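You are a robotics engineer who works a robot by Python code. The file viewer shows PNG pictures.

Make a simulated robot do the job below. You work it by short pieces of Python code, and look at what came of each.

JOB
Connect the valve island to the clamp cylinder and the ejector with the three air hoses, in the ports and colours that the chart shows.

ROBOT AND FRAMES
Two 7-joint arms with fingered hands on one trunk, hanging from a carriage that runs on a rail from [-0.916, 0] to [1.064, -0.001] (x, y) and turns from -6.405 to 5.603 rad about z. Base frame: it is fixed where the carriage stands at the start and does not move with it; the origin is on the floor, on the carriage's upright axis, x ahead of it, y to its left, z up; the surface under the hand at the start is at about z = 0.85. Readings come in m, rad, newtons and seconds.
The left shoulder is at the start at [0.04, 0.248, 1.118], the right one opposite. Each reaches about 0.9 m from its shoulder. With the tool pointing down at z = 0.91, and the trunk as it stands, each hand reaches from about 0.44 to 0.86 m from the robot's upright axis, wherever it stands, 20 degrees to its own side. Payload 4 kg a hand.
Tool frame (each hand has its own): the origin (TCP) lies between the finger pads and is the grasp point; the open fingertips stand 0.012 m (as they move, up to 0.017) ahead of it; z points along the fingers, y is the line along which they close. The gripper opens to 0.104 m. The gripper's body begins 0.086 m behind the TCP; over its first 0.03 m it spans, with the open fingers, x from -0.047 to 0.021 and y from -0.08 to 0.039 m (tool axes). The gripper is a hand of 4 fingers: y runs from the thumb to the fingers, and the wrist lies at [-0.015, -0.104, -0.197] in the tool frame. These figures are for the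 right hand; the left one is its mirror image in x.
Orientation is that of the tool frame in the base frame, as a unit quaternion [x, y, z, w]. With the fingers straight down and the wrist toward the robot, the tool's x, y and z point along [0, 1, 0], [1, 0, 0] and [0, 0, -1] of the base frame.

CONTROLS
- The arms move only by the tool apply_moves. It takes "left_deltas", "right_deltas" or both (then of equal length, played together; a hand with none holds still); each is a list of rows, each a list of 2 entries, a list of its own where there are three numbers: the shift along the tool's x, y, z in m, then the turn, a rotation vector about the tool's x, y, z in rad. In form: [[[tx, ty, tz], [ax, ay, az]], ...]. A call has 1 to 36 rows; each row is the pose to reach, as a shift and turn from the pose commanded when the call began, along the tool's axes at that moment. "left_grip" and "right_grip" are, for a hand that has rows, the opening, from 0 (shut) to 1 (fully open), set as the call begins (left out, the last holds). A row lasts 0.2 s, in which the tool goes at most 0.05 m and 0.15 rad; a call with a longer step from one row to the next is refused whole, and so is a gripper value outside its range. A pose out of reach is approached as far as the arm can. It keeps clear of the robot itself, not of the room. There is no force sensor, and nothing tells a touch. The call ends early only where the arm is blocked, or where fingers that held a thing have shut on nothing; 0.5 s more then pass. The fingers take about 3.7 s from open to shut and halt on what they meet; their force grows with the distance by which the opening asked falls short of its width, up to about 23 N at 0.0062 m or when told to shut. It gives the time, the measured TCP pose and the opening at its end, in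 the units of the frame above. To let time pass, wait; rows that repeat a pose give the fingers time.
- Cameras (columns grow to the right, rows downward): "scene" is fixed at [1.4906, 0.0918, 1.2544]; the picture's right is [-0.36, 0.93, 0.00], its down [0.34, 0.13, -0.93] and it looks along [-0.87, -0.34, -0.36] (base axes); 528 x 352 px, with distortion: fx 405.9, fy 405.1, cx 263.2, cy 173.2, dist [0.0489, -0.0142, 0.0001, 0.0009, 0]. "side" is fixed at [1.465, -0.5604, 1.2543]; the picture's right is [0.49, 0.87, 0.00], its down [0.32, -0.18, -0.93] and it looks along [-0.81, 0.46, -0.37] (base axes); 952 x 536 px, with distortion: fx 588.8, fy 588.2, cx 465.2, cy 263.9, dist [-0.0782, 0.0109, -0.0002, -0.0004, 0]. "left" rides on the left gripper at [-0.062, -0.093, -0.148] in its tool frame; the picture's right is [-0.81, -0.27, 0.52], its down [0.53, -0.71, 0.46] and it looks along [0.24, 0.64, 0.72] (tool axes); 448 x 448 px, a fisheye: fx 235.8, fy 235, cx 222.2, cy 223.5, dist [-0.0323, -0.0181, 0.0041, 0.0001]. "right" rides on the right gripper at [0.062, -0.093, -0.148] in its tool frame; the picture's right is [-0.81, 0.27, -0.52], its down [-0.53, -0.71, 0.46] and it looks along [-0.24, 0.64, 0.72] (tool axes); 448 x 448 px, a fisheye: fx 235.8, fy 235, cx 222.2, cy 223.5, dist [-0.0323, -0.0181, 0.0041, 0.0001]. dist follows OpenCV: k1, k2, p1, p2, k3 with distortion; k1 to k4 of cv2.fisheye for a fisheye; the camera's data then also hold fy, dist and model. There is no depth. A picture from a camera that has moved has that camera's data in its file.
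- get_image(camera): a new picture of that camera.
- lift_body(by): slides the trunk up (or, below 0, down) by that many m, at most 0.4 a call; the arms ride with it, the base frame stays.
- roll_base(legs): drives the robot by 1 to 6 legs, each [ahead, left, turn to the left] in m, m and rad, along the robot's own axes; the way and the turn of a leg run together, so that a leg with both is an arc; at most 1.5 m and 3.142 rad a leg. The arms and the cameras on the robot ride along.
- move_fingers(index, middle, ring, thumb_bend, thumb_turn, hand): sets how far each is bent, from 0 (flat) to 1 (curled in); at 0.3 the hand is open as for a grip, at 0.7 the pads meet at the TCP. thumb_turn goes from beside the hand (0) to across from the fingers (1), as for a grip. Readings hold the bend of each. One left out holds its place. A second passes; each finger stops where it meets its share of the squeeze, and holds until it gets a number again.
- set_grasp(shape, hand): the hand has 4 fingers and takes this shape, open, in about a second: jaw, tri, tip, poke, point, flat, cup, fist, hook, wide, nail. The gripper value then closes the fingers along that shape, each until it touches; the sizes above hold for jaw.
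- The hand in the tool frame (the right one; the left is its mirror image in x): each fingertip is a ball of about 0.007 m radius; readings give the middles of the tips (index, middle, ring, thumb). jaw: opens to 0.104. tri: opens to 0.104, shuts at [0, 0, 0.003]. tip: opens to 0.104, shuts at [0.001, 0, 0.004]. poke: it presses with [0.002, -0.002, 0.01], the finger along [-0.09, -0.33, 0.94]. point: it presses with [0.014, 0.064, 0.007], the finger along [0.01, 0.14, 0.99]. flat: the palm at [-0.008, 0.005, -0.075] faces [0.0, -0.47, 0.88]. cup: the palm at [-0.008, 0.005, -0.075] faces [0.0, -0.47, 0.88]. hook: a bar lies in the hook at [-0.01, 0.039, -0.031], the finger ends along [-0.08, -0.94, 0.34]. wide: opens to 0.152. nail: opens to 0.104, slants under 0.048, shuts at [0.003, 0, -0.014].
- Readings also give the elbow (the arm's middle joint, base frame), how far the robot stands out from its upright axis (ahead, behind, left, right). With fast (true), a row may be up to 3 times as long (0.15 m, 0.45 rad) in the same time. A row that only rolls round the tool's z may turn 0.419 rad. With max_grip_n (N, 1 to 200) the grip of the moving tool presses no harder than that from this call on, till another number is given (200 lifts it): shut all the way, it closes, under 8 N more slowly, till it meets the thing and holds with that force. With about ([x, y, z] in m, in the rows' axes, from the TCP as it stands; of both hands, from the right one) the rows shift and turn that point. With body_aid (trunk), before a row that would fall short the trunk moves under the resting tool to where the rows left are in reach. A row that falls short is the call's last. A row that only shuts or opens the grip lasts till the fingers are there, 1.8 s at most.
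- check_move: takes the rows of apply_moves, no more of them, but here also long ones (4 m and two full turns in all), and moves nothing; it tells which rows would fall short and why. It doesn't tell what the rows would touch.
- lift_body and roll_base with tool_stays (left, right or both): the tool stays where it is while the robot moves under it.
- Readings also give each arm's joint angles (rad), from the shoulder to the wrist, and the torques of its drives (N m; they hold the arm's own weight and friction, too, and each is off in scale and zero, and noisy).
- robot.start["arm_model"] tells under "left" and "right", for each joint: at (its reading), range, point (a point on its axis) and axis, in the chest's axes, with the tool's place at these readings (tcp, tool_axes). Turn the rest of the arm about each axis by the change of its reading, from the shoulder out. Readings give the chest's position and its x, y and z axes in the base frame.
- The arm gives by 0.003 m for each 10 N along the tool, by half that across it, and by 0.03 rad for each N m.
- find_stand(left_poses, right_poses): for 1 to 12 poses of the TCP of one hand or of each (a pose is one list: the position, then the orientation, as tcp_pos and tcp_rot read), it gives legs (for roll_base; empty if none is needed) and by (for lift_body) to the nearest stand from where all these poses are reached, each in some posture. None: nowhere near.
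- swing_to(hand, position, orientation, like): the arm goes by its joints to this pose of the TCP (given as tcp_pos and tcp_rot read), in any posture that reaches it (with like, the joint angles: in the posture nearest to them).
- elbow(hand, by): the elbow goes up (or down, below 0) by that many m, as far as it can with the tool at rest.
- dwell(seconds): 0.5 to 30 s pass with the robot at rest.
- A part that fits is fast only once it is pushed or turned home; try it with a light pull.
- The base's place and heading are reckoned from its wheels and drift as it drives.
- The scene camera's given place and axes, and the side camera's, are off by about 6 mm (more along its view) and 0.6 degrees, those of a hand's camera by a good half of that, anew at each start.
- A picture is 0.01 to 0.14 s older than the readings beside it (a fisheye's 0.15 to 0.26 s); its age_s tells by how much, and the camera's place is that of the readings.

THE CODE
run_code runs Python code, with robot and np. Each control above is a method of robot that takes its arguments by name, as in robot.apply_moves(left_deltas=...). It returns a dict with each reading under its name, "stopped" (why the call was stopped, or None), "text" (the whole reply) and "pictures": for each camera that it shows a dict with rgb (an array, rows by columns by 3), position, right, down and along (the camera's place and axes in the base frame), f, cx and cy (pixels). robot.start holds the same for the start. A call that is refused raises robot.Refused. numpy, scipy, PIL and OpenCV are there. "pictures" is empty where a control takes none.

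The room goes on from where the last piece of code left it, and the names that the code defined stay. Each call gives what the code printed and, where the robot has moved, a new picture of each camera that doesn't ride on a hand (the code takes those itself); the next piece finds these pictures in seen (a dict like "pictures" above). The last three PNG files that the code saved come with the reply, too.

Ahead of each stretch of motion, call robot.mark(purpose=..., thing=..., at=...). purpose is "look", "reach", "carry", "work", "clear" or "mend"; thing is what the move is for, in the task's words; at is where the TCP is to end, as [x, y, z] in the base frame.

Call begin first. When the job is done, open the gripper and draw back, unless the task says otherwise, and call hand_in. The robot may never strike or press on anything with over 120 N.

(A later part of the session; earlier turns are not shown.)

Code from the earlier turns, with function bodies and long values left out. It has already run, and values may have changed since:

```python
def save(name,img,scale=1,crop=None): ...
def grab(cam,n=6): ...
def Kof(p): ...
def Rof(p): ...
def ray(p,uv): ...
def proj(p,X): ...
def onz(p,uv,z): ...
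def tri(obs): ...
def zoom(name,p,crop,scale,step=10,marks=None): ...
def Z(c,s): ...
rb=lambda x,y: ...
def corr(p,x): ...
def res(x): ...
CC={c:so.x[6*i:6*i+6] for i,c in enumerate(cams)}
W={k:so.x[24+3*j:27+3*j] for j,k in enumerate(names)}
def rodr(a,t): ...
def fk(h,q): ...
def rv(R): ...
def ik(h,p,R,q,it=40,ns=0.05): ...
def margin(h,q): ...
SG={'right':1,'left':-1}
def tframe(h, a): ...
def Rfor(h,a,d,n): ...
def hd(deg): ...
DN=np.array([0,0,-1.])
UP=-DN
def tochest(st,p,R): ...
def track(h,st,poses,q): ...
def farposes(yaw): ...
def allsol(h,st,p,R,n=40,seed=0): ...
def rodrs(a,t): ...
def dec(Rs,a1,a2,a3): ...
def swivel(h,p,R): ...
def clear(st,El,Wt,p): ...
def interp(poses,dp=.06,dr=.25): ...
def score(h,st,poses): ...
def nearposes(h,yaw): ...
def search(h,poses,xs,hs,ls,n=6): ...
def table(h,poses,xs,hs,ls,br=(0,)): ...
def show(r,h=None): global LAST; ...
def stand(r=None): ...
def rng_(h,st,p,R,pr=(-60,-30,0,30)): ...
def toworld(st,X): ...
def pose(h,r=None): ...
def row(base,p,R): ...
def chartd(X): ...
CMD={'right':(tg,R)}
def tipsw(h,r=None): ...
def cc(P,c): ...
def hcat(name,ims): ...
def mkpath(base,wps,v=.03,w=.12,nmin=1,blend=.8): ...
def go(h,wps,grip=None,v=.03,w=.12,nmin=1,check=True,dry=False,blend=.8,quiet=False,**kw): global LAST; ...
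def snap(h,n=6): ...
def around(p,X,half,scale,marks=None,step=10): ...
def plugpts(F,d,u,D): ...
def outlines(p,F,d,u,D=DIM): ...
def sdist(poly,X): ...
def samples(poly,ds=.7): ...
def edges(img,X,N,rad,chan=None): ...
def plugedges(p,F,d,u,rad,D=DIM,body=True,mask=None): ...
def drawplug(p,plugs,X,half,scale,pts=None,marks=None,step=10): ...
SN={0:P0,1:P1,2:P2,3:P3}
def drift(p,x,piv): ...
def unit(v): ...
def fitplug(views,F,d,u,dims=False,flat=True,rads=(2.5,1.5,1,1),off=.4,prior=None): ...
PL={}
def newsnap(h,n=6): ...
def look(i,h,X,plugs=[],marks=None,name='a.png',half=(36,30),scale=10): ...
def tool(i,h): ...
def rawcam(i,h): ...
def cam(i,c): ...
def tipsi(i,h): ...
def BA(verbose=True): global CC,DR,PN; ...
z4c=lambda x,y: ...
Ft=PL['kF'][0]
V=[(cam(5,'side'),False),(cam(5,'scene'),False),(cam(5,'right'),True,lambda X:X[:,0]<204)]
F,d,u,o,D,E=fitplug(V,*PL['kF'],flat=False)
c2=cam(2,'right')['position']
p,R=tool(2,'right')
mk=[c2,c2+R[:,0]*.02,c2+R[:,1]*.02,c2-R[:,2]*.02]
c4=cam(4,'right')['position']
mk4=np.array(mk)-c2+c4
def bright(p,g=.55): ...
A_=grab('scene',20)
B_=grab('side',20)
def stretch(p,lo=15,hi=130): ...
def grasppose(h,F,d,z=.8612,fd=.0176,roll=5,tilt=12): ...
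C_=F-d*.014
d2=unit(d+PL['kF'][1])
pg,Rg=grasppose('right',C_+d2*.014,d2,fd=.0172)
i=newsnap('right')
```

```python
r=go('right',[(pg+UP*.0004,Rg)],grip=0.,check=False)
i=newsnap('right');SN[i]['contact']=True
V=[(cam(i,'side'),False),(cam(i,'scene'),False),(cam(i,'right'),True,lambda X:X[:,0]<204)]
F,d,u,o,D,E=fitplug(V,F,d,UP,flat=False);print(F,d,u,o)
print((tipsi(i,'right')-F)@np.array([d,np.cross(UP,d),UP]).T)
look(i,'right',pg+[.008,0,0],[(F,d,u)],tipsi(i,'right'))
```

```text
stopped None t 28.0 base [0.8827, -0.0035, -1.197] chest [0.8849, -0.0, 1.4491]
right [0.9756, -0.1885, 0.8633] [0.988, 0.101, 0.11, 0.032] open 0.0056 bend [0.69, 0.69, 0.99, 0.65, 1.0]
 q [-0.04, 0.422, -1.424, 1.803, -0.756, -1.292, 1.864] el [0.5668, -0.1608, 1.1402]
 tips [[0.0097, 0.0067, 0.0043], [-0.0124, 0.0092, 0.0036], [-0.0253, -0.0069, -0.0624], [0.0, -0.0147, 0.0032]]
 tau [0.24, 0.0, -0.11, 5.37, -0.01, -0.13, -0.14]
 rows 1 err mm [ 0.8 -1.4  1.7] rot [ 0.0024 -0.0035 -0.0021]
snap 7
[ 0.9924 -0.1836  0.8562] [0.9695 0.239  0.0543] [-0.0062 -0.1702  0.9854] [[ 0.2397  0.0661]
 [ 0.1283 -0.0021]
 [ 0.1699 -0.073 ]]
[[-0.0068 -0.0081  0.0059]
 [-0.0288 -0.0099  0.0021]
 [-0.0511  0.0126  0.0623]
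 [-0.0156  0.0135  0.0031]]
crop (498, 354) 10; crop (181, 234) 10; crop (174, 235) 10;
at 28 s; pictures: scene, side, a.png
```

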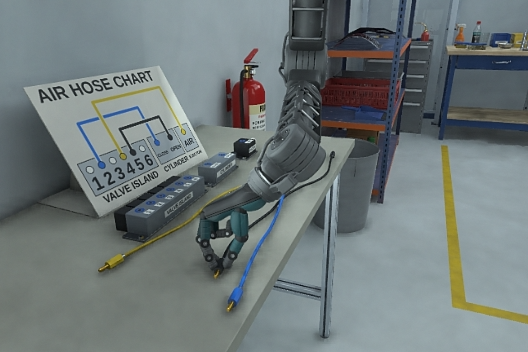

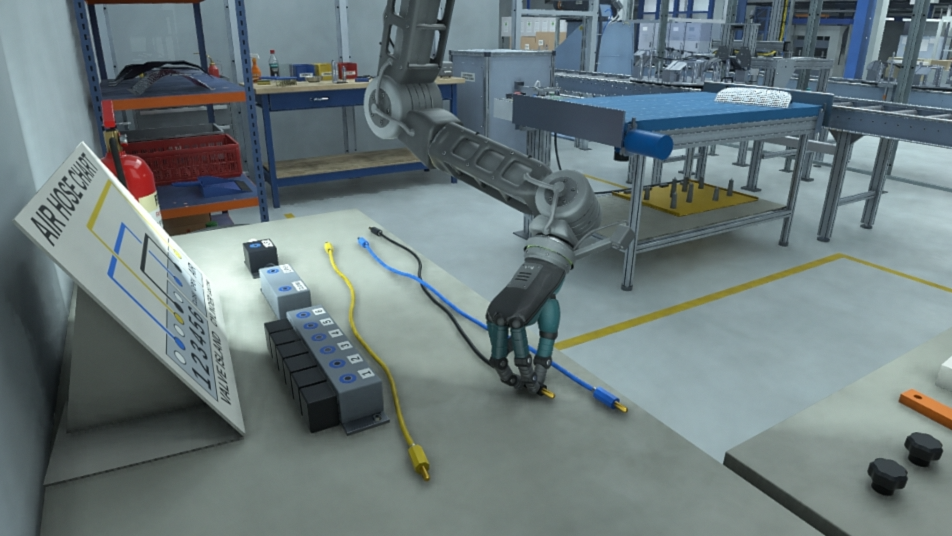

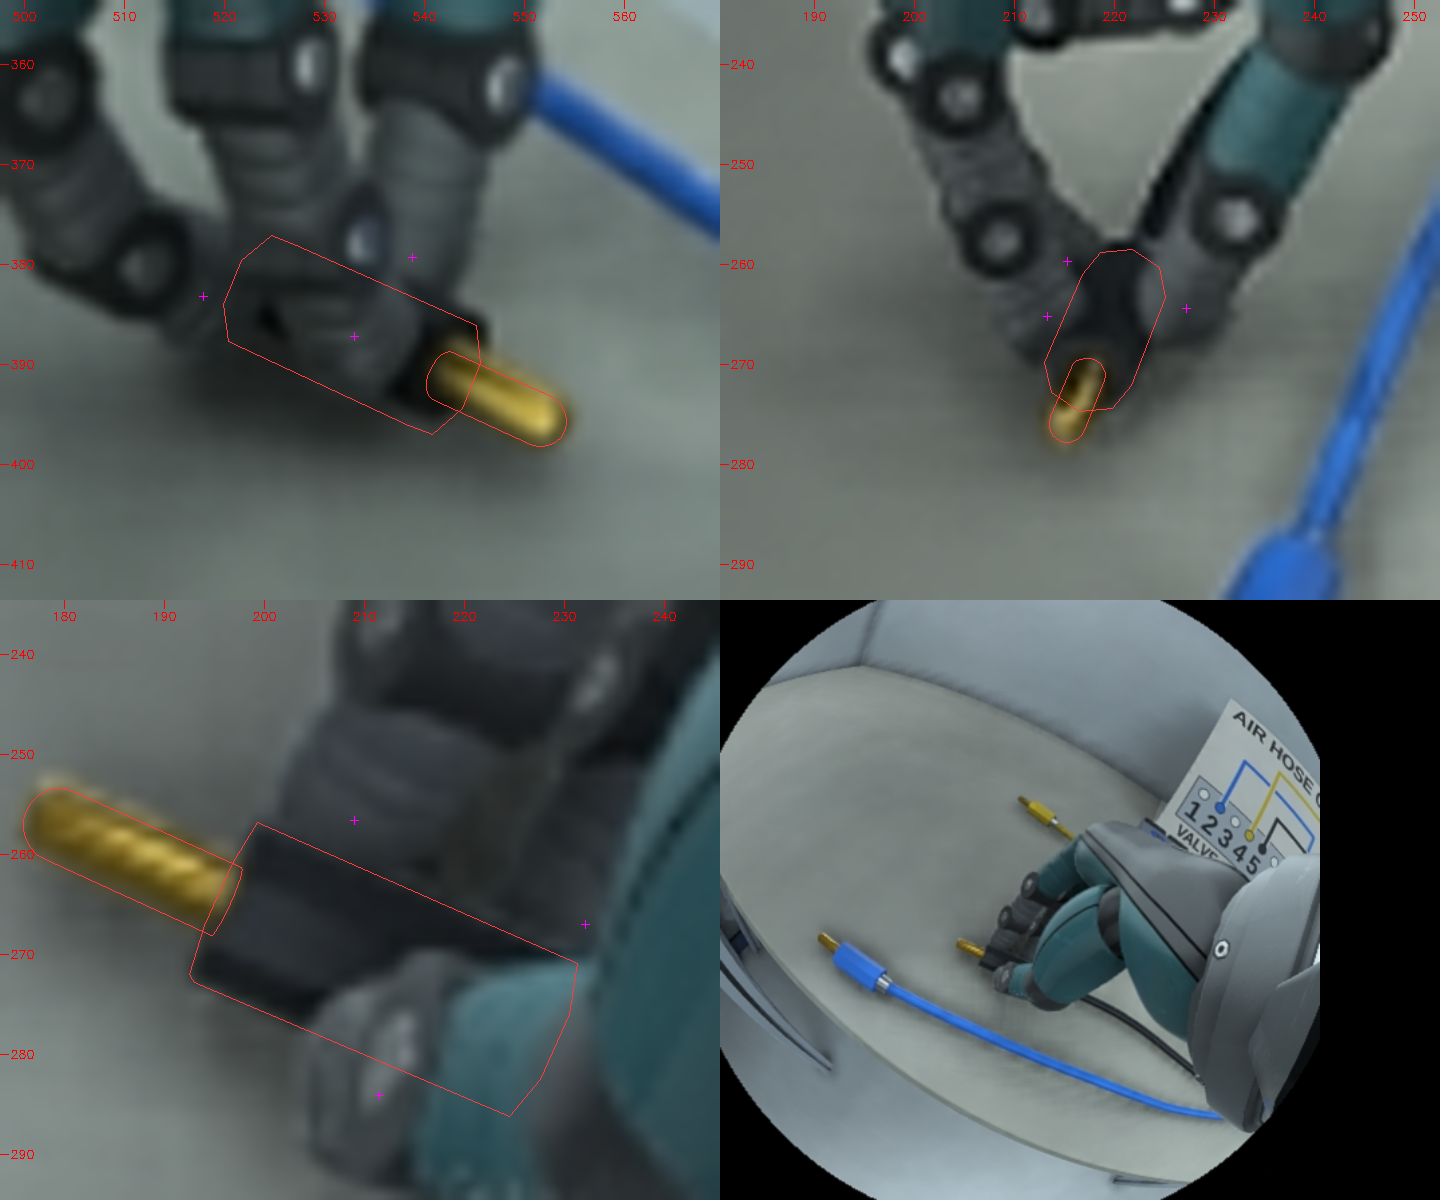

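```python
p,R=tool(i,'right');INH=(R.T@(F-p),R.T@d,R.T@u);print(INH)
robot.mark(purpose='carry',thing='black air hose to valve island port 5',at=(W['p5']+UP*.018).tolist())
r=go('right',[(pg+UP*.035,Rg)],v=.008)
def inhand(i,h,mask=None,body=(False,False,True),use=(0,1,2),rads=(3,2,1.5,1,1)):
    global INH
    p,R=tool(i,h);F,d,u=p+R@INH[0],R@INH[1],R@INH[2]
    ch=cam(i,h);u0=proj(ch,F)[0];dd=unit(proj(ch,F+d*.01)[0]-u0);m=lambda X:(X-u0)@dd>-6
    V=[(cam(i,'side'),body[0]),(cam(i,'scene'),body[1]),(ch,body[2],mask or m)]
    F,d,u,o,D,E=fitplug([V[k] for k in use],F,d,u,flat=False,rads=rads);INH=(R.T@(F-p),R.T@d,R.T@u)
    print('F',F,'d',d,'off',o.round(2).tolist());print('in hand',INH[0],INH[1],'tip',INH[0]+INH[1]*.015)
    n_=unit(np.cross(d,R[:,1]))*SG[h];print('tips rel (d,y,n)',((tipsi(i,h)-F)@np.array([d,np.cross(n_,d)*SG[h],n_]).T*1e3).round(1)[[0,1,3]].tolist())
    return F,d,u
i=newsnap('right');pl=inhand(i,'right');look(i,'right',pl[0],[pl],tipsi(i,'right'))
```

```text
(array([ 0.0152, -0.0022,  0.0107]), array([ 0.9871, -0.0416,  0.1548]), array([ 0.1671,  0.2499, -0.9537]))
stopped stopped in row 6 (right hand): the held thing left the tool; the commanded pose is now the measured one t 29.5 base [0.8827, -0.0035, -1.197] chest [0.8847, 0.0001, 1.4488]
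right [0.9741, -0.1871, 0.8957] [0.989, 0.102, 0.107, 0.033] open 0.0 bend [0.7, 0.71, 0.95, 0.7, 1.0]
 q [-0.042, 0.445, -1.426, 1.911, -0.738, -1.358, 1.801] el [0.5597, -0.1619, 1.144]
 tips [[0.0079, 0.0007, 0.0042], [-0.0089, 0.0016, 0.0028], [-0.0255, -0.0065, -0.0553], [-0.0007, -0.0066, 0.0034]]
 tau [1.31, -1.26, 0.36, 7.42, -0.64, 0.03, 0.07]
 rows 6 err mm [-0.7  0.  -0.5] rot [-0.0003  0.0025 -0.0007]
clock: 29.5
left_tcp_pos: [1.0982, -0.5318, 1.5211]
left_tcp_rot: [0.982, 0.186, 0.0, 0.001]
left_opening: 0.1038
left_shape: jaw
left_bend: [0.3, 0.3, 0.3, 0.3, 0.97]
left_fingertips: [[-0.0066, 0.0579, 0.0035], [0.0111, 0.0592, 0.0038], [0.0276, 0.0599, 0.0003], [0.0, -0.0589, 0.002]]
left_joint angles: [1.599, 0.099, -0.806, 1.412, 0.766, -2.011, 0.873]
left_joint torques: [20.85, 0.2, 6.22, 0.65, -0.4, 0.41, 0.0]
left_elbow: [1.2575, -0.2466, 1.4789]
right_tcp_pos: [0.9741, -0.1871, 0.8957]
right_tcp_rot: [0.989, 0.102, 0.107, 0.033]
right_opening: 0.0
right_shape: tri
right_bend: [0.7, 0.71, 0.95, 0.7, 1.0]
right_fingertips: [[0.0079, 0.0007, 0.0042], [-0.0089, 0.0016, 0.0028], [-0.0255, -0.0065, -0.0553], [-0.0007, -0.0066, 0.0034]]
right_joint angles: [-0.042, 0.445, -1.426, 1.911, -0.738, -1.358, 1.801]
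right_joint torques: [1.31, -1.26, 0.36, 7.42, -0.64, 0.03, 0.07]
right_elbow: [0.5597, -0.1619, 1.144]
right joints allow a turn about the tool's z of: [1.571, -2.443]
trunk travel left (down, up): [-0.571, 0.192]
robot x, y, heading: [0.8827, -0.0035, -1.197]
stands out: [0.648, 0.094, 0.335, 0.424]
chest position: [0.8847, 0.0001, 1.4488]
chest axes: [[0.3646, -0.9312, 0.0], [0.9312, 0.3646, 0.0], [0.0, 0.0, 1.0]]
stopped in row 6 (right hand): the held thing left the tool; the commanded pose is now the measured one
Traceback (most recent call last):
  File "code27", line 4, in <module>
    r=go('right',[(pg+UP*.035,Rg)],v=.008)
  File "code18", line 28, in go
    if r['stopped']: print(r['text']);CMD[h]=(p,R);raise RuntimeError('stopped')
                                                   ^^^^^^^^^^^^^^^^^^^^^^^^^^^^^
RuntimeError: stopped
at 30 s; pictures: scene, side
```

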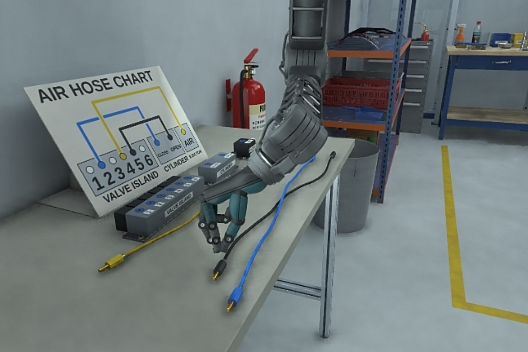

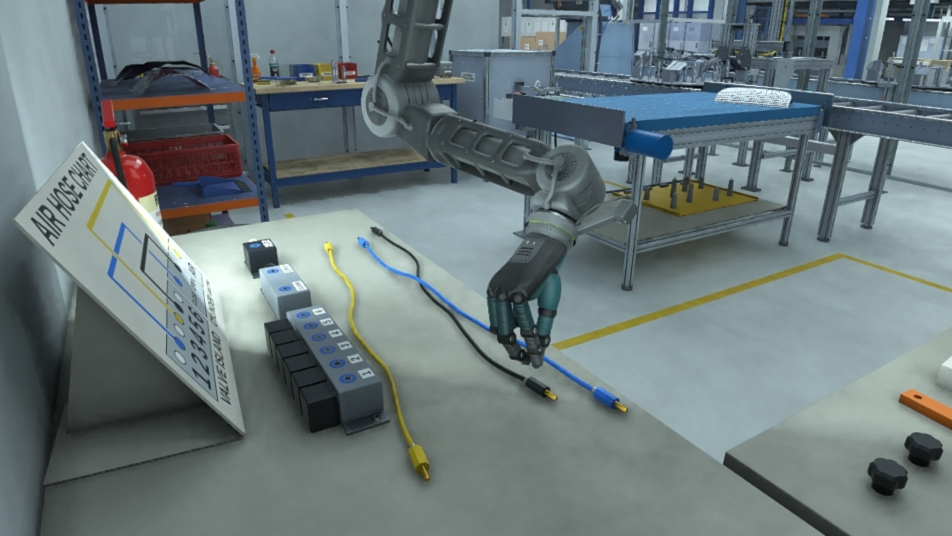

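```python
i=newsnap('right');SN[i]['contact']=True
F,d,u=PL['kF'];F=F+[.004,0.001,0]
F,d,u,o,D,E=fitplug([(cam(i,'side'),),(cam(i,'scene'),),(cam(i,'right'),True,lambda X:X[:,0]<199)],F,d,u,rads=(4,3,2,1,1));print(F,d,o);PL['kF']=(F,d,u)
look(i,'right',F,[PL['kF']],name='b.png')
robot.mark(purpose='mend',thing='black air hose, island end',at=(F-d*.016).tolist())
r=robot.set_grasp(shape='nail',hand='right');show(r,'right')
pg,Rg=grasppose('right',F,d,z=.885,fd=.016,roll=0,tilt=12)
r=go('right',[(pg,Rg)],grip=.25,nmin=12)
i=newsnap('right');print(tipsi(i,'right'));look(i,'right',pg,[PL['kF']],tipsi(i,'right'))
```

```text
snap 8
[ 0.997  -0.1822  0.8573] [ 0.9917  0.1287 -0.0034] [[ 0.4089 -0.0636]
 [ 0.1071  0.2616]
 [ 0.3543 -0.1548]]
crop (509, 361) 10; crop (180, 242) 10; crop (145, 246) 10; 
stopped None t 30.5 base [0.8827, -0.0035, -1.197] chest [0.8848, 0.0001, 1.4488]
right [0.9743, -0.1873, 0.8957] [0.989, 0.102, 0.107, 0.033] open 0.0948 bend [0.33, 0.92, 0.95, 0.34, 0.99]
 q [-0.04, 0.445, -1.426, 1.911, -0.738, -1.356, 1.801] el [0.5597, -0.1619, 1.144]
 tips [[0.0005, 0.0544, 0.0029], [-0.0093, -0.0053, -0.0452], [-0.0255, -0.0065, -0.0553], [-0.0006, -0.0571, 0.0018]]
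 tau [1.23, -1.98, 0.43, 7.45, -0.7, 0.11, 0.03]
stopped None t 33.2 base [0.8827, -0.0035, -1.197] chest [0.8848, 0.0002, 1.4488]
right [0.9815, -0.1846, 0.8831] [0.992, 0.066, 0.104, -0.008] open 0.0266 bend [0.71, 0.93, 0.95, 0.5, 1.0]
 q [-0.054, 0.4, -1.377, 1.876, -0.649, -1.363, 1.805] el [0.571, -0.1526, 1.139]
 tips [[0.0023, 0.0197, -0.0126], [-0.0087, -0.0032, -0.0473], [-0.025, -0.007, -0.0549], [0.0025, -0.0212, -0.0148]]
 tau [1.66, -1.75, 0.49, 7.6, -0.6, 0.17, -0.01]
 rows 12 err mm [ 0.4 -0.3 -1.9] rot [0.0021 0.0007 0.004 ]
snap 9
[[ 0.9837 -0.2039  0.8967]
 [ 0.9629 -0.1837  0.9284]
 [ 0.945  -0.1822  0.9325]
 [ 0.9781 -0.1634  0.899 ]]
crop (500, 335) 10; crop (183, 222) 10; crop (183, 237) 10;
at 33 s; pictures: scene, side, b.png, a.png
```

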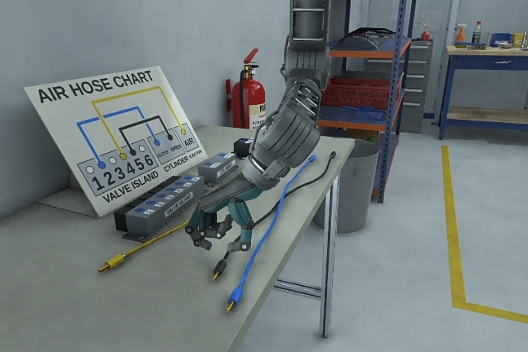

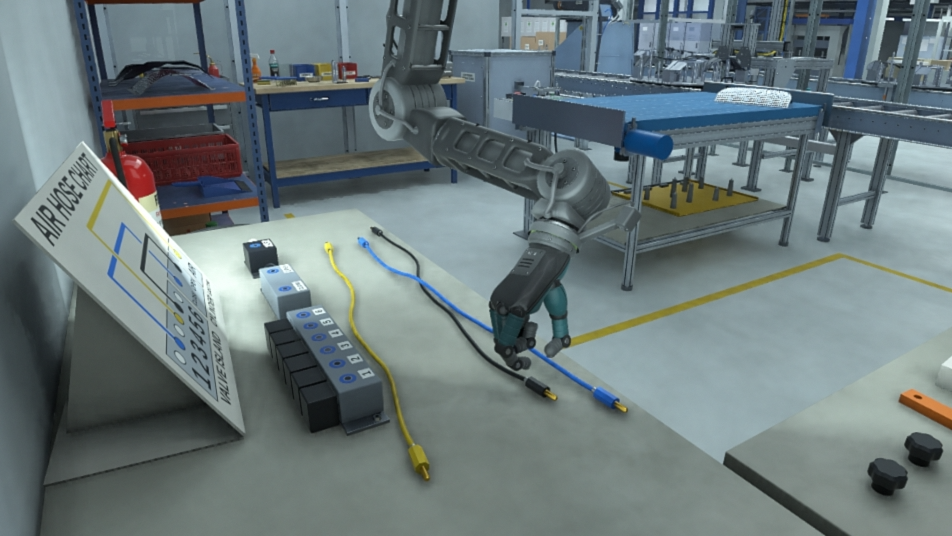

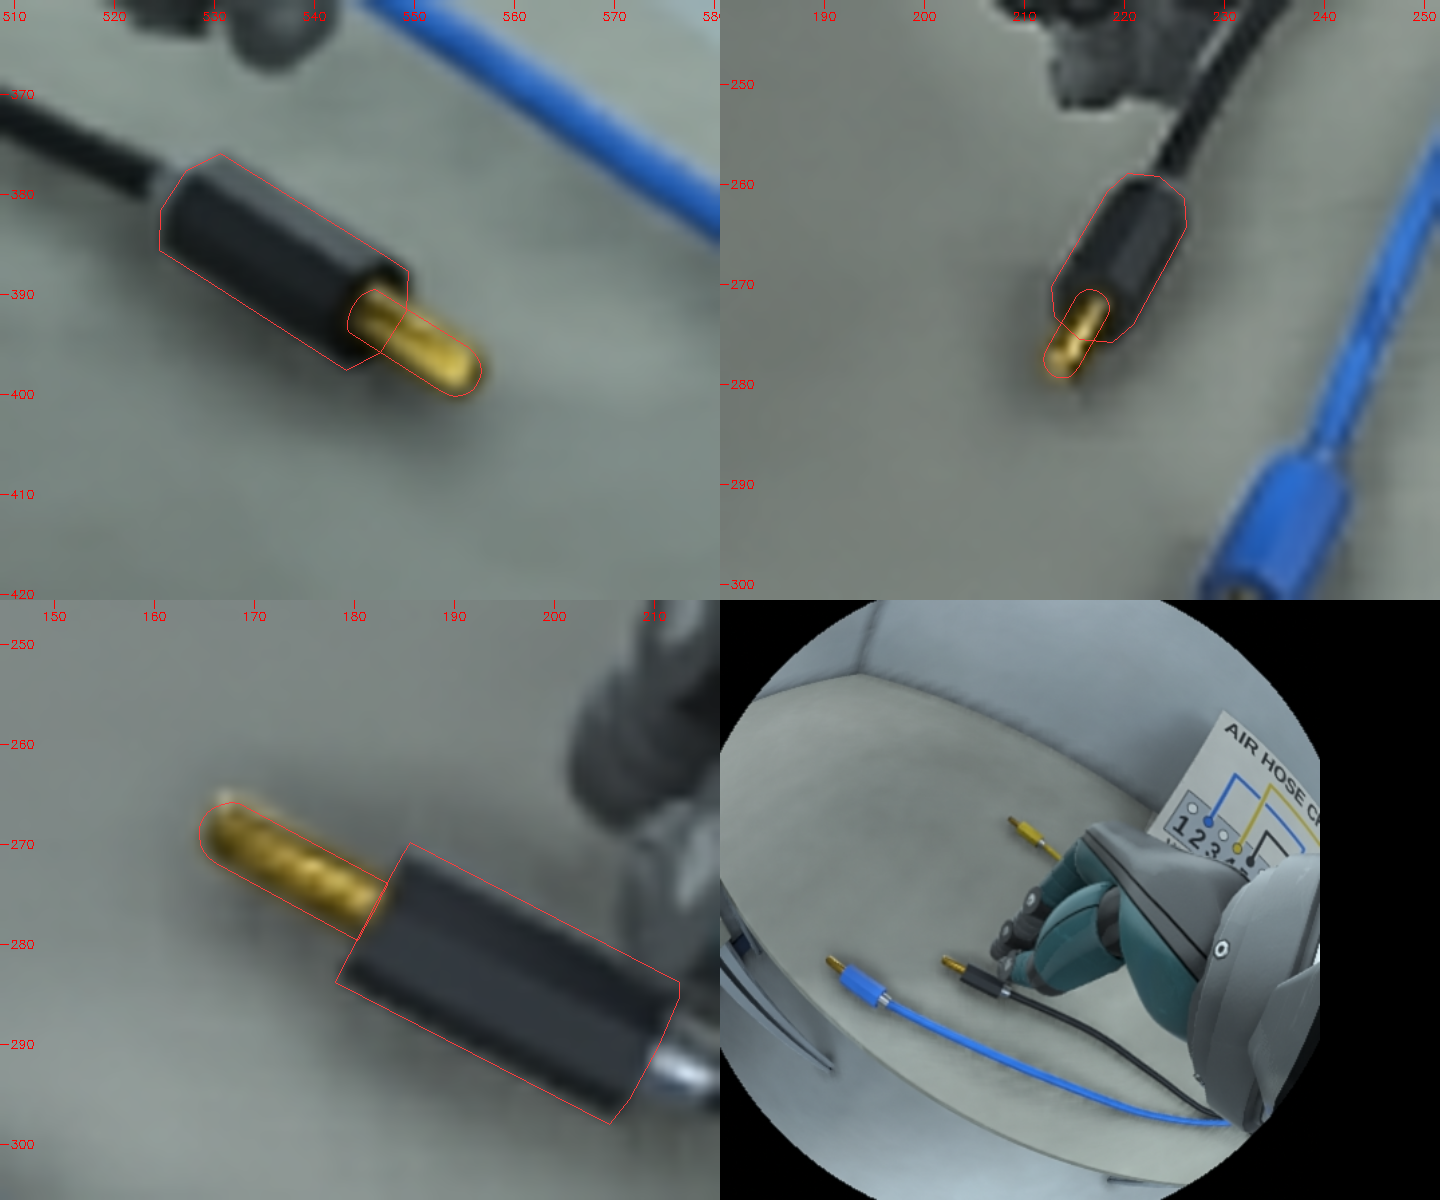

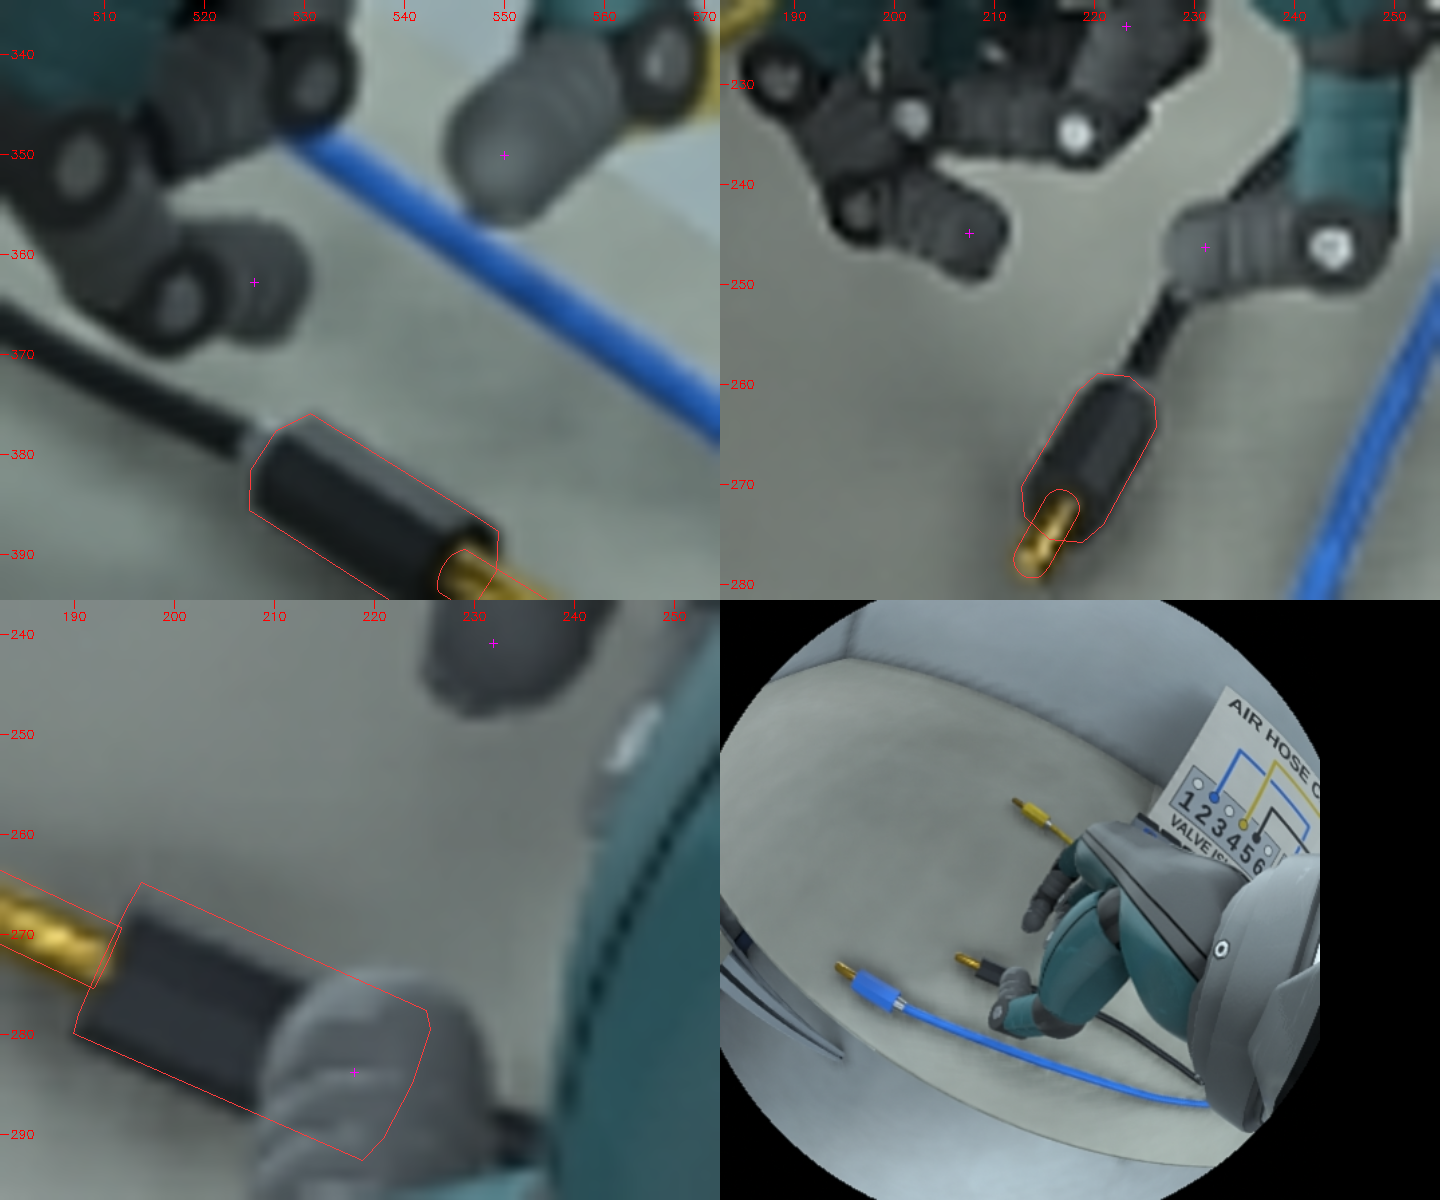

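```python
F,d,u=PL['kF'];lat=np.cross(UP,d)
for uv in [(568,374),(560,369.3),(550,363),(580,381.5)]:
    X=onz(cam(0,'side'),uv,.854);print('blue',(X-F)@d,(X-F)@lat)
zc=lambda x,y:Z((183,222),10)(x-720,y);zs=Z((500,335),10)
X,e=tri([(cam(9,'side'),zs(665,62)),(cam(9,'scene'),zc(1330,247))]);p,R=tool(9,'right');print('thumb IP marker in tool',R.T@(X-p),e)
X,e=tri([(cam(9,'side'),zs(176,302)),(cam(9,'scene'),zc(858,213))]);print('index DIP marker in tool',R.T@(X-p),e)
PINCH={'right':np.array([.0025,-.0005,-.0137]),'left':np.array([-.0025,-.0005,-.0137])}
def nailpose(h,F,d,z=.8578,fd=.017,roll=2.5,tilt=15,side=0.):
    d=unit([d[0],d[1],0]);R=Rfor(h,np.radians(tilt),d,DN);y=R[:,1].copy();R=rodr(unit(np.cross(y,UP)),np.radians(roll))@R
    c=F-d*fd+y*side;c[2]=z;return c-R@PINCH[h],R
pg,Rg=nailpose('right',F,d,side=.001);print(pg)
```

```text
blue -0.01381878949377188 0.054282875288353086
blue -0.027757443896771976 0.054428418126085815
blue -0.04645210660911929 0.055364114825074355
blue 0.007110941305950477 0.05330948033675465
thumb IP marker in tool [ 0.0082 -0.0439 -0.0199] [array([0.1, 0.4]), array([ 0.1, -0.3])]
index DIP marker in tool [ 0.0085  0.0365 -0.0169] [array([0.2, 0.5]), array([ 0.1, -0.3])]
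[ 0.9815 -0.1863  0.844 ]
at 33 s; pictures: none, as the robot has not moved
```

```python
r=go('right',[(pg+UP*.015,Rg),(pg,Rg)],v=.01)
i=newsnap('right');SN[i]['contact']=True;print((tipsi(i,'right')-F)@np.array([d,lat,UP]).T);look(i,'right',F-d*.012,[PL['kF']],tipsi(i,'right'))
```

```text
stopped None t 34.6 base [0.8827, -0.0035, -1.197] chest [0.8831, -0.0006, 1.4485]
right [0.981, -0.1865, 0.8445] [0.989, 0.066, 0.133, 0.009] open 0.0267 bend [0.71, 0.93, 0.95, 0.5, 1.0]
 q [-0.051, 0.394, -1.4, 1.737, -0.731, -1.241, 1.953] el [0.5737, -0.1548, 1.1378]
 tips [[0.0023, 0.0197, -0.0126], [-0.0087, -0.0032, -0.0473], [-0.025, -0.007, -0.0549], [0.0025, -0.0219, -0.0147]]
 tau [0.84, -0.79, 0.39, 5.63, -0.28, 0.12, -0.09]
 rows 6 err mm [-0.5 -0.2  0.5] rot [ 0.0086 -0.0022 -0.0004]
snap 10
[[-0.0169 -0.0213  0.0011]
 [-0.0367  0.0027  0.0309]
 [-0.0544  0.0065  0.0338]
 [-0.0173  0.0203  0.0017]]
crop (501, 357) 10; crop (183, 237) 10; crop (182, 230) 10;
at 35 s; pictures: scene, side, a.png
```

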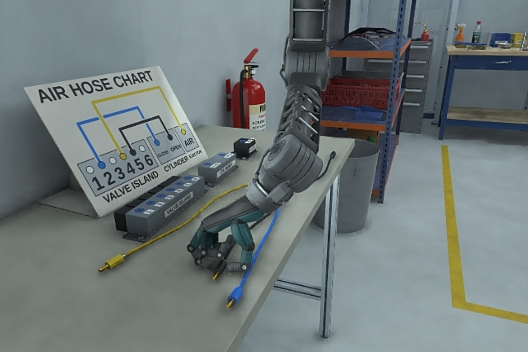

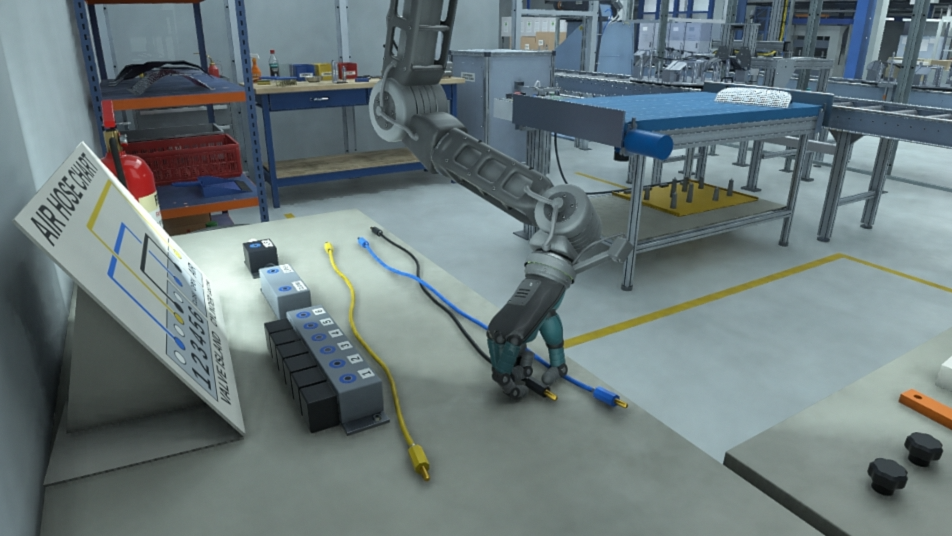

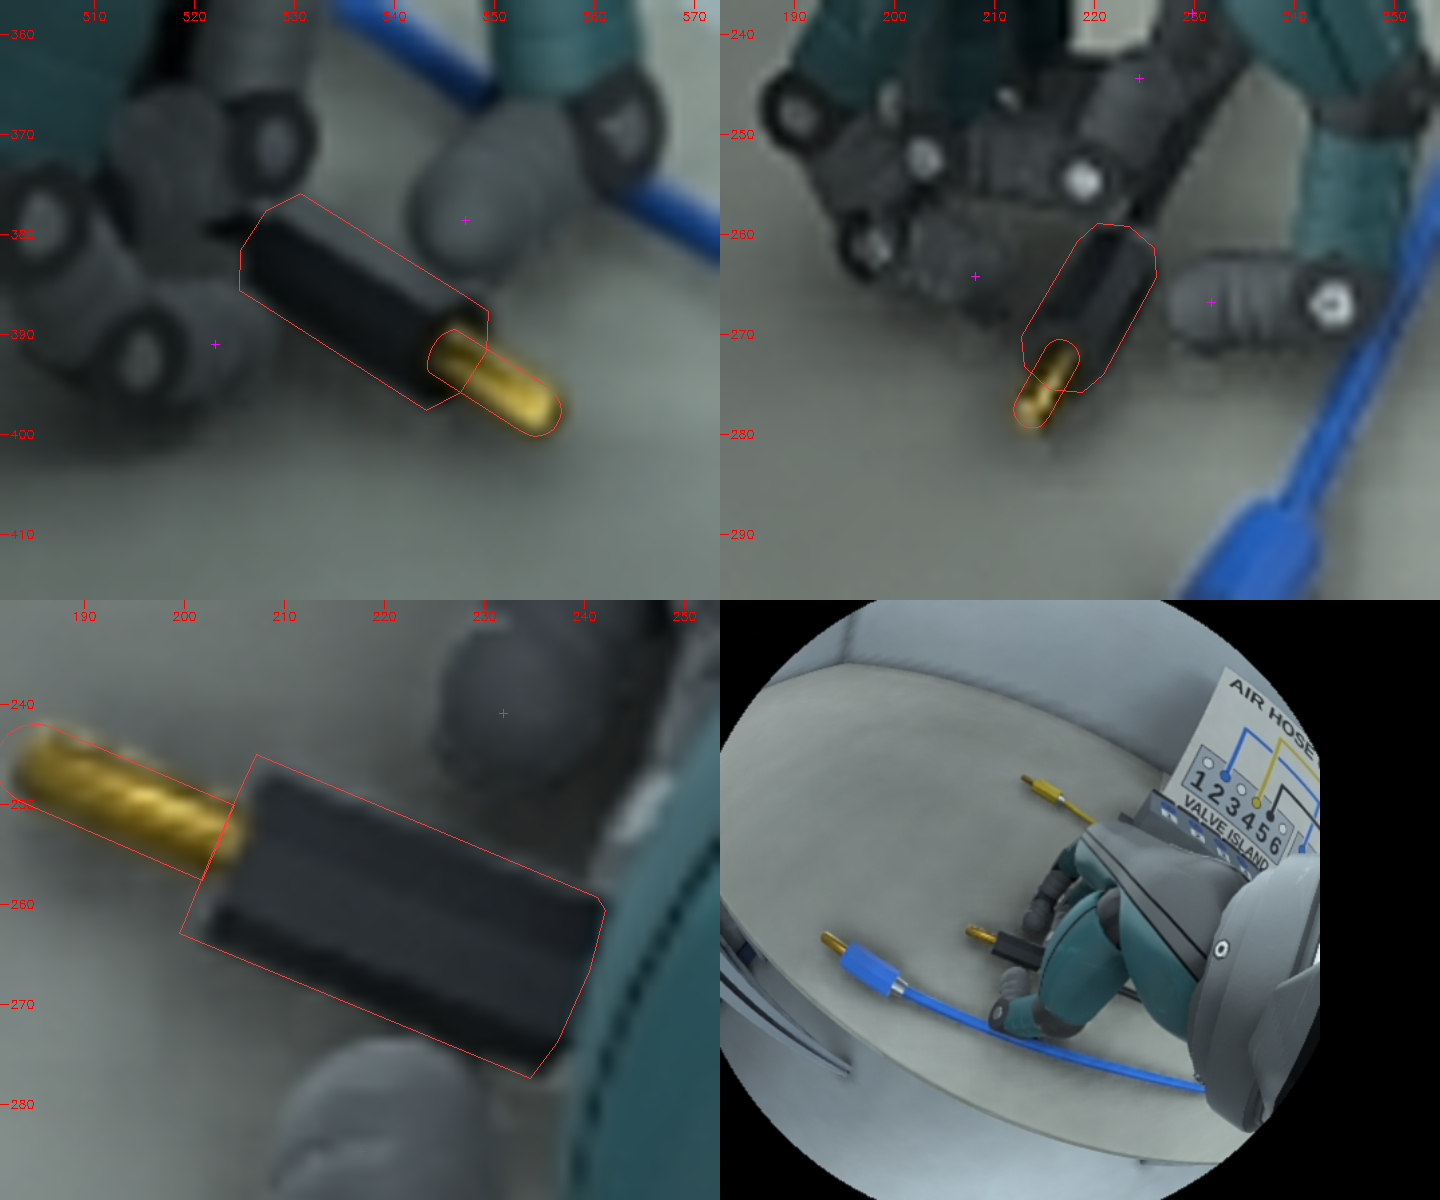

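```python
r=go('right',[(pg,Rg)],grip=0.,check=False,max_grip_n=6)
i=newsnap('right');SN[i]['contact']=True
p,R=tool(i,'right');INH=(R.T@(F-p),R.T@d,R.T@u)
pl=inhand(i,'right');look(i,'right',pl[0]-pl[1]*.008,[pl],tipsi(i,'right'))
```

```text
stopped None t 36.4 base [0.8827, -0.0035, -1.197] chest [0.8832, -0.0004, 1.4484]
right [0.9822, -0.1864, 0.8441] [0.989, 0.066, 0.131, 0.011] open 0.0074 bend [0.75, 0.96, 0.98, 0.5, 1.0]
 q [-0.051, 0.391, -1.4, 1.731, -0.737, -1.243, 1.955] el [0.5759, -0.1543, 1.1359]
 tips [[0.0048, 0.0086, -0.0125], [-0.0093, -0.0032, -0.0521], [-0.0244, -0.0075, -0.0594], [0.0029, -0.0148, -0.0154]]
 tau [1.54, -1.94, 0.68, 6.0, -0.63, -0.12, 0.02]
 rows 1 err mm [ 0.7 -0.1  0.1] rot [ 0.0044  0.0015 -0.001 ]
snap 11
Traceback (most recent call last):
  File "code31", line 5, in <module>
    pl=inhand(i,'right');look(i,'right',pl[0]-pl[1]*.008,[pl],tipsi(i,'right'))
       ^^^^^^
NameError: name 'inhand' is not defined
at 36 s; pictures: scene, side
```

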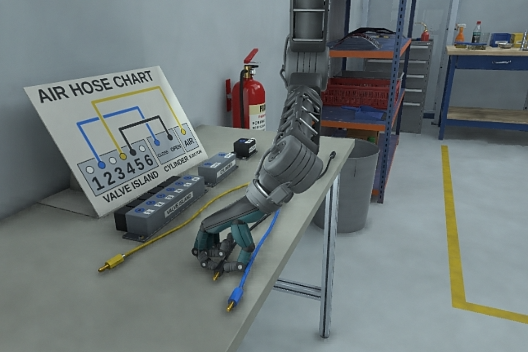

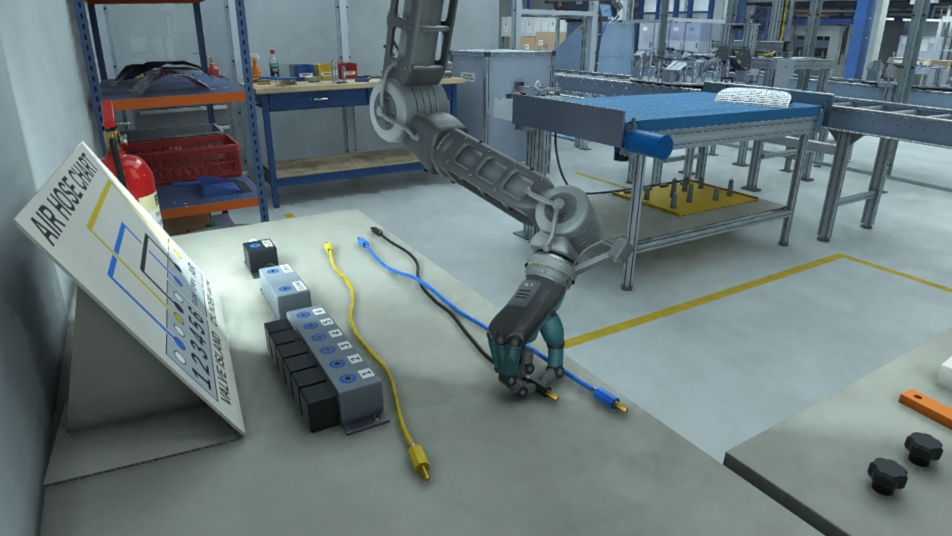

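```python
def inhand(i,h,mask=None,body=(False,False,True),use=(0,1,2),rads=(3,2,1.5,1,1),back=10):
    global INH
    p,R=tool(i,h);F,d,u=p+R@INH[0],R@INH[1],R@INH[2]
    def mk(c,b):
        u0=proj(c,F)[0];dv=proj(c,F+d*.001)[0]-u0;return lambda X:(X-u0)@unit(dv)>-b*np.linalg.norm(dv)
    ch=cam(i,h)
    V=[(cam(i,'side'),body[0],mk(cam(i,'side'),3)),(cam(i,'scene'),body[1],mk(cam(i,'scene'),3)),(ch,body[2],mask or mk(ch,back))]
    F,d,u,o,D,E=fitplug([V[k] for k in use],F,d,u,flat=False,rads=rads);INH=(R.T@(F-p),R.T@d,R.T@u)
    print('F',F,'d',d,'off',o.round(2).tolist());print('in hand',INH[0],INH[1],'tip',INH[0]+INH[1]*.015)
    n_=unit(np.cross(d,R[:,1]))*SG[h];print('tips rel (d,y,n)',((tipsi(i,h)-F)@np.array([d,np.cross(n_,d)*SG[h],n_]).T*1e3).round(1)[[0,3]].tolist())
    return F,d,u
pl=inhand(i,'right');look(i,'right',pl[0]-pl[1]*.008,[pl],tipsi(i,'right'))
```

```text
F [ 0.9977 -0.1815  0.8561] d [0.9878 0.1516 0.035 ] off [[0.28, -0.1], [-0.09, 0.24], [0.2, -0.03]]
in hand [ 0.0184 -0.0022 -0.0078] [ 0.9743 -0.022   0.224 ] tip [ 0.033  -0.0025 -0.0045]
tips rel (d,y,n) [[-14.5, 10.4, -1.5], [-16.5, -13.0, -3.9]]
crop (504, 360) 10; crop (182, 240) 10; crop (177, 228) 10;
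at 36 s; pictures: a.png
```

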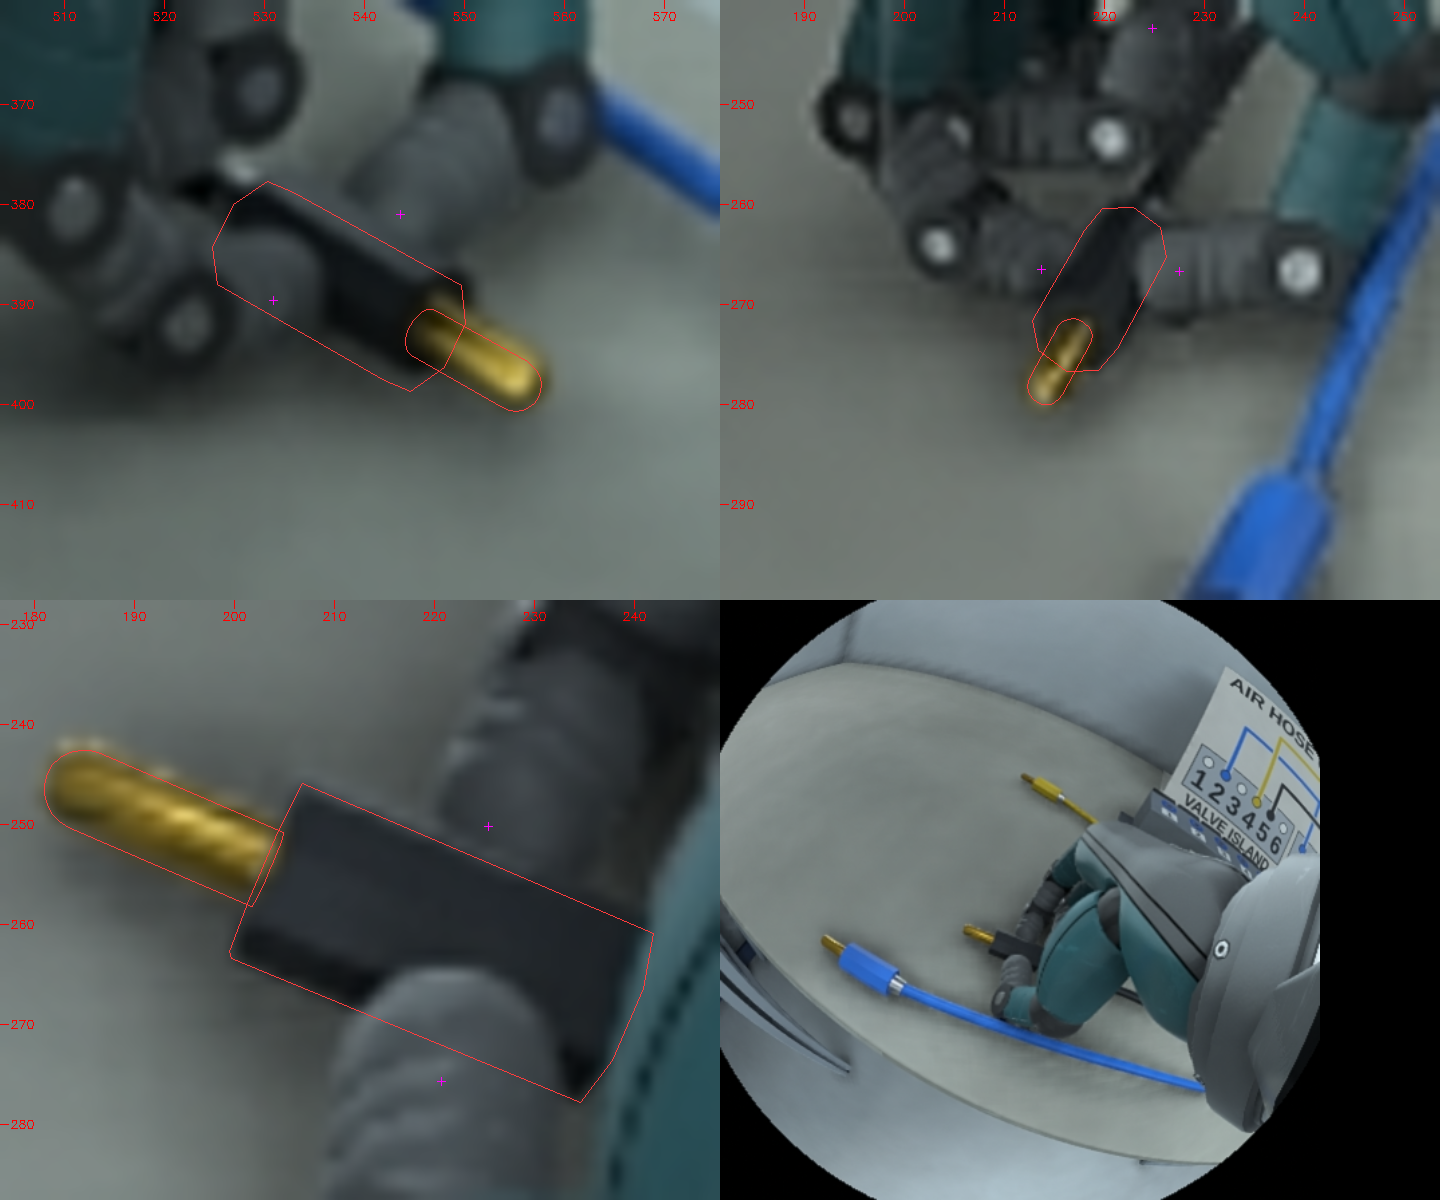

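```python
robot.mark(purpose='carry',thing='black air hose to valve island port 5',at=(W['p5']+UP*.018).tolist())
r=go('right',[(pg+UP*.04,Rg)],v=.008)
i=newsnap('right');pl=inhand(i,'right');look(i,'right',pl[0]-pl[1]*.008,[pl],tipsi(i,'right'))
```

```text
stopped None t 38.2 base [0.8827, -0.0035, -1.197] chest [0.8831, -0.0005, 1.4484]
right [0.9818, -0.1861, 0.8842] [0.989, 0.066, 0.131, 0.012] open 0.0074 bend [0.74, 0.98, 0.99, 0.5, 1.0]
 q [-0.068, 0.421, -1.386, 1.873, -0.721, -1.318, 1.873] el [0.5604, -0.1533, 1.1401]
 tips [[0.0037, 0.0093, -0.0123], [-0.0086, -0.0033, -0.0549], [-0.0256, -0.0055, -0.062], [0.0028, -0.0158, -0.0146]]
 tau [0.82, -1.59, 0.3, 7.57, -0.7, 0.1, 0.02]
 rows 7 err mm [0.3 0.2 0.2] rot [ 0.0024  0.0014 -0.0012]
snap 12
F [ 0.9968 -0.1808  0.8967] d [0.9857 0.1549 0.0658] off [[0.43, 0.02], [-0.02, 0.12], [0.29, -0.07]]
in hand [ 0.0183 -0.0028 -0.0084] [ 0.9807 -0.0244  0.1938] tip [ 0.0331 -0.0031 -0.0055]
tips rel (d,y,n) [[-15.4, 11.7, -1.0], [-16.1, -13.4, -3.0]]
crop (506, 330) 10; crop (181, 219) 10; crop (177, 229) 10;
at 38 s; pictures: scene, side, a.png
```

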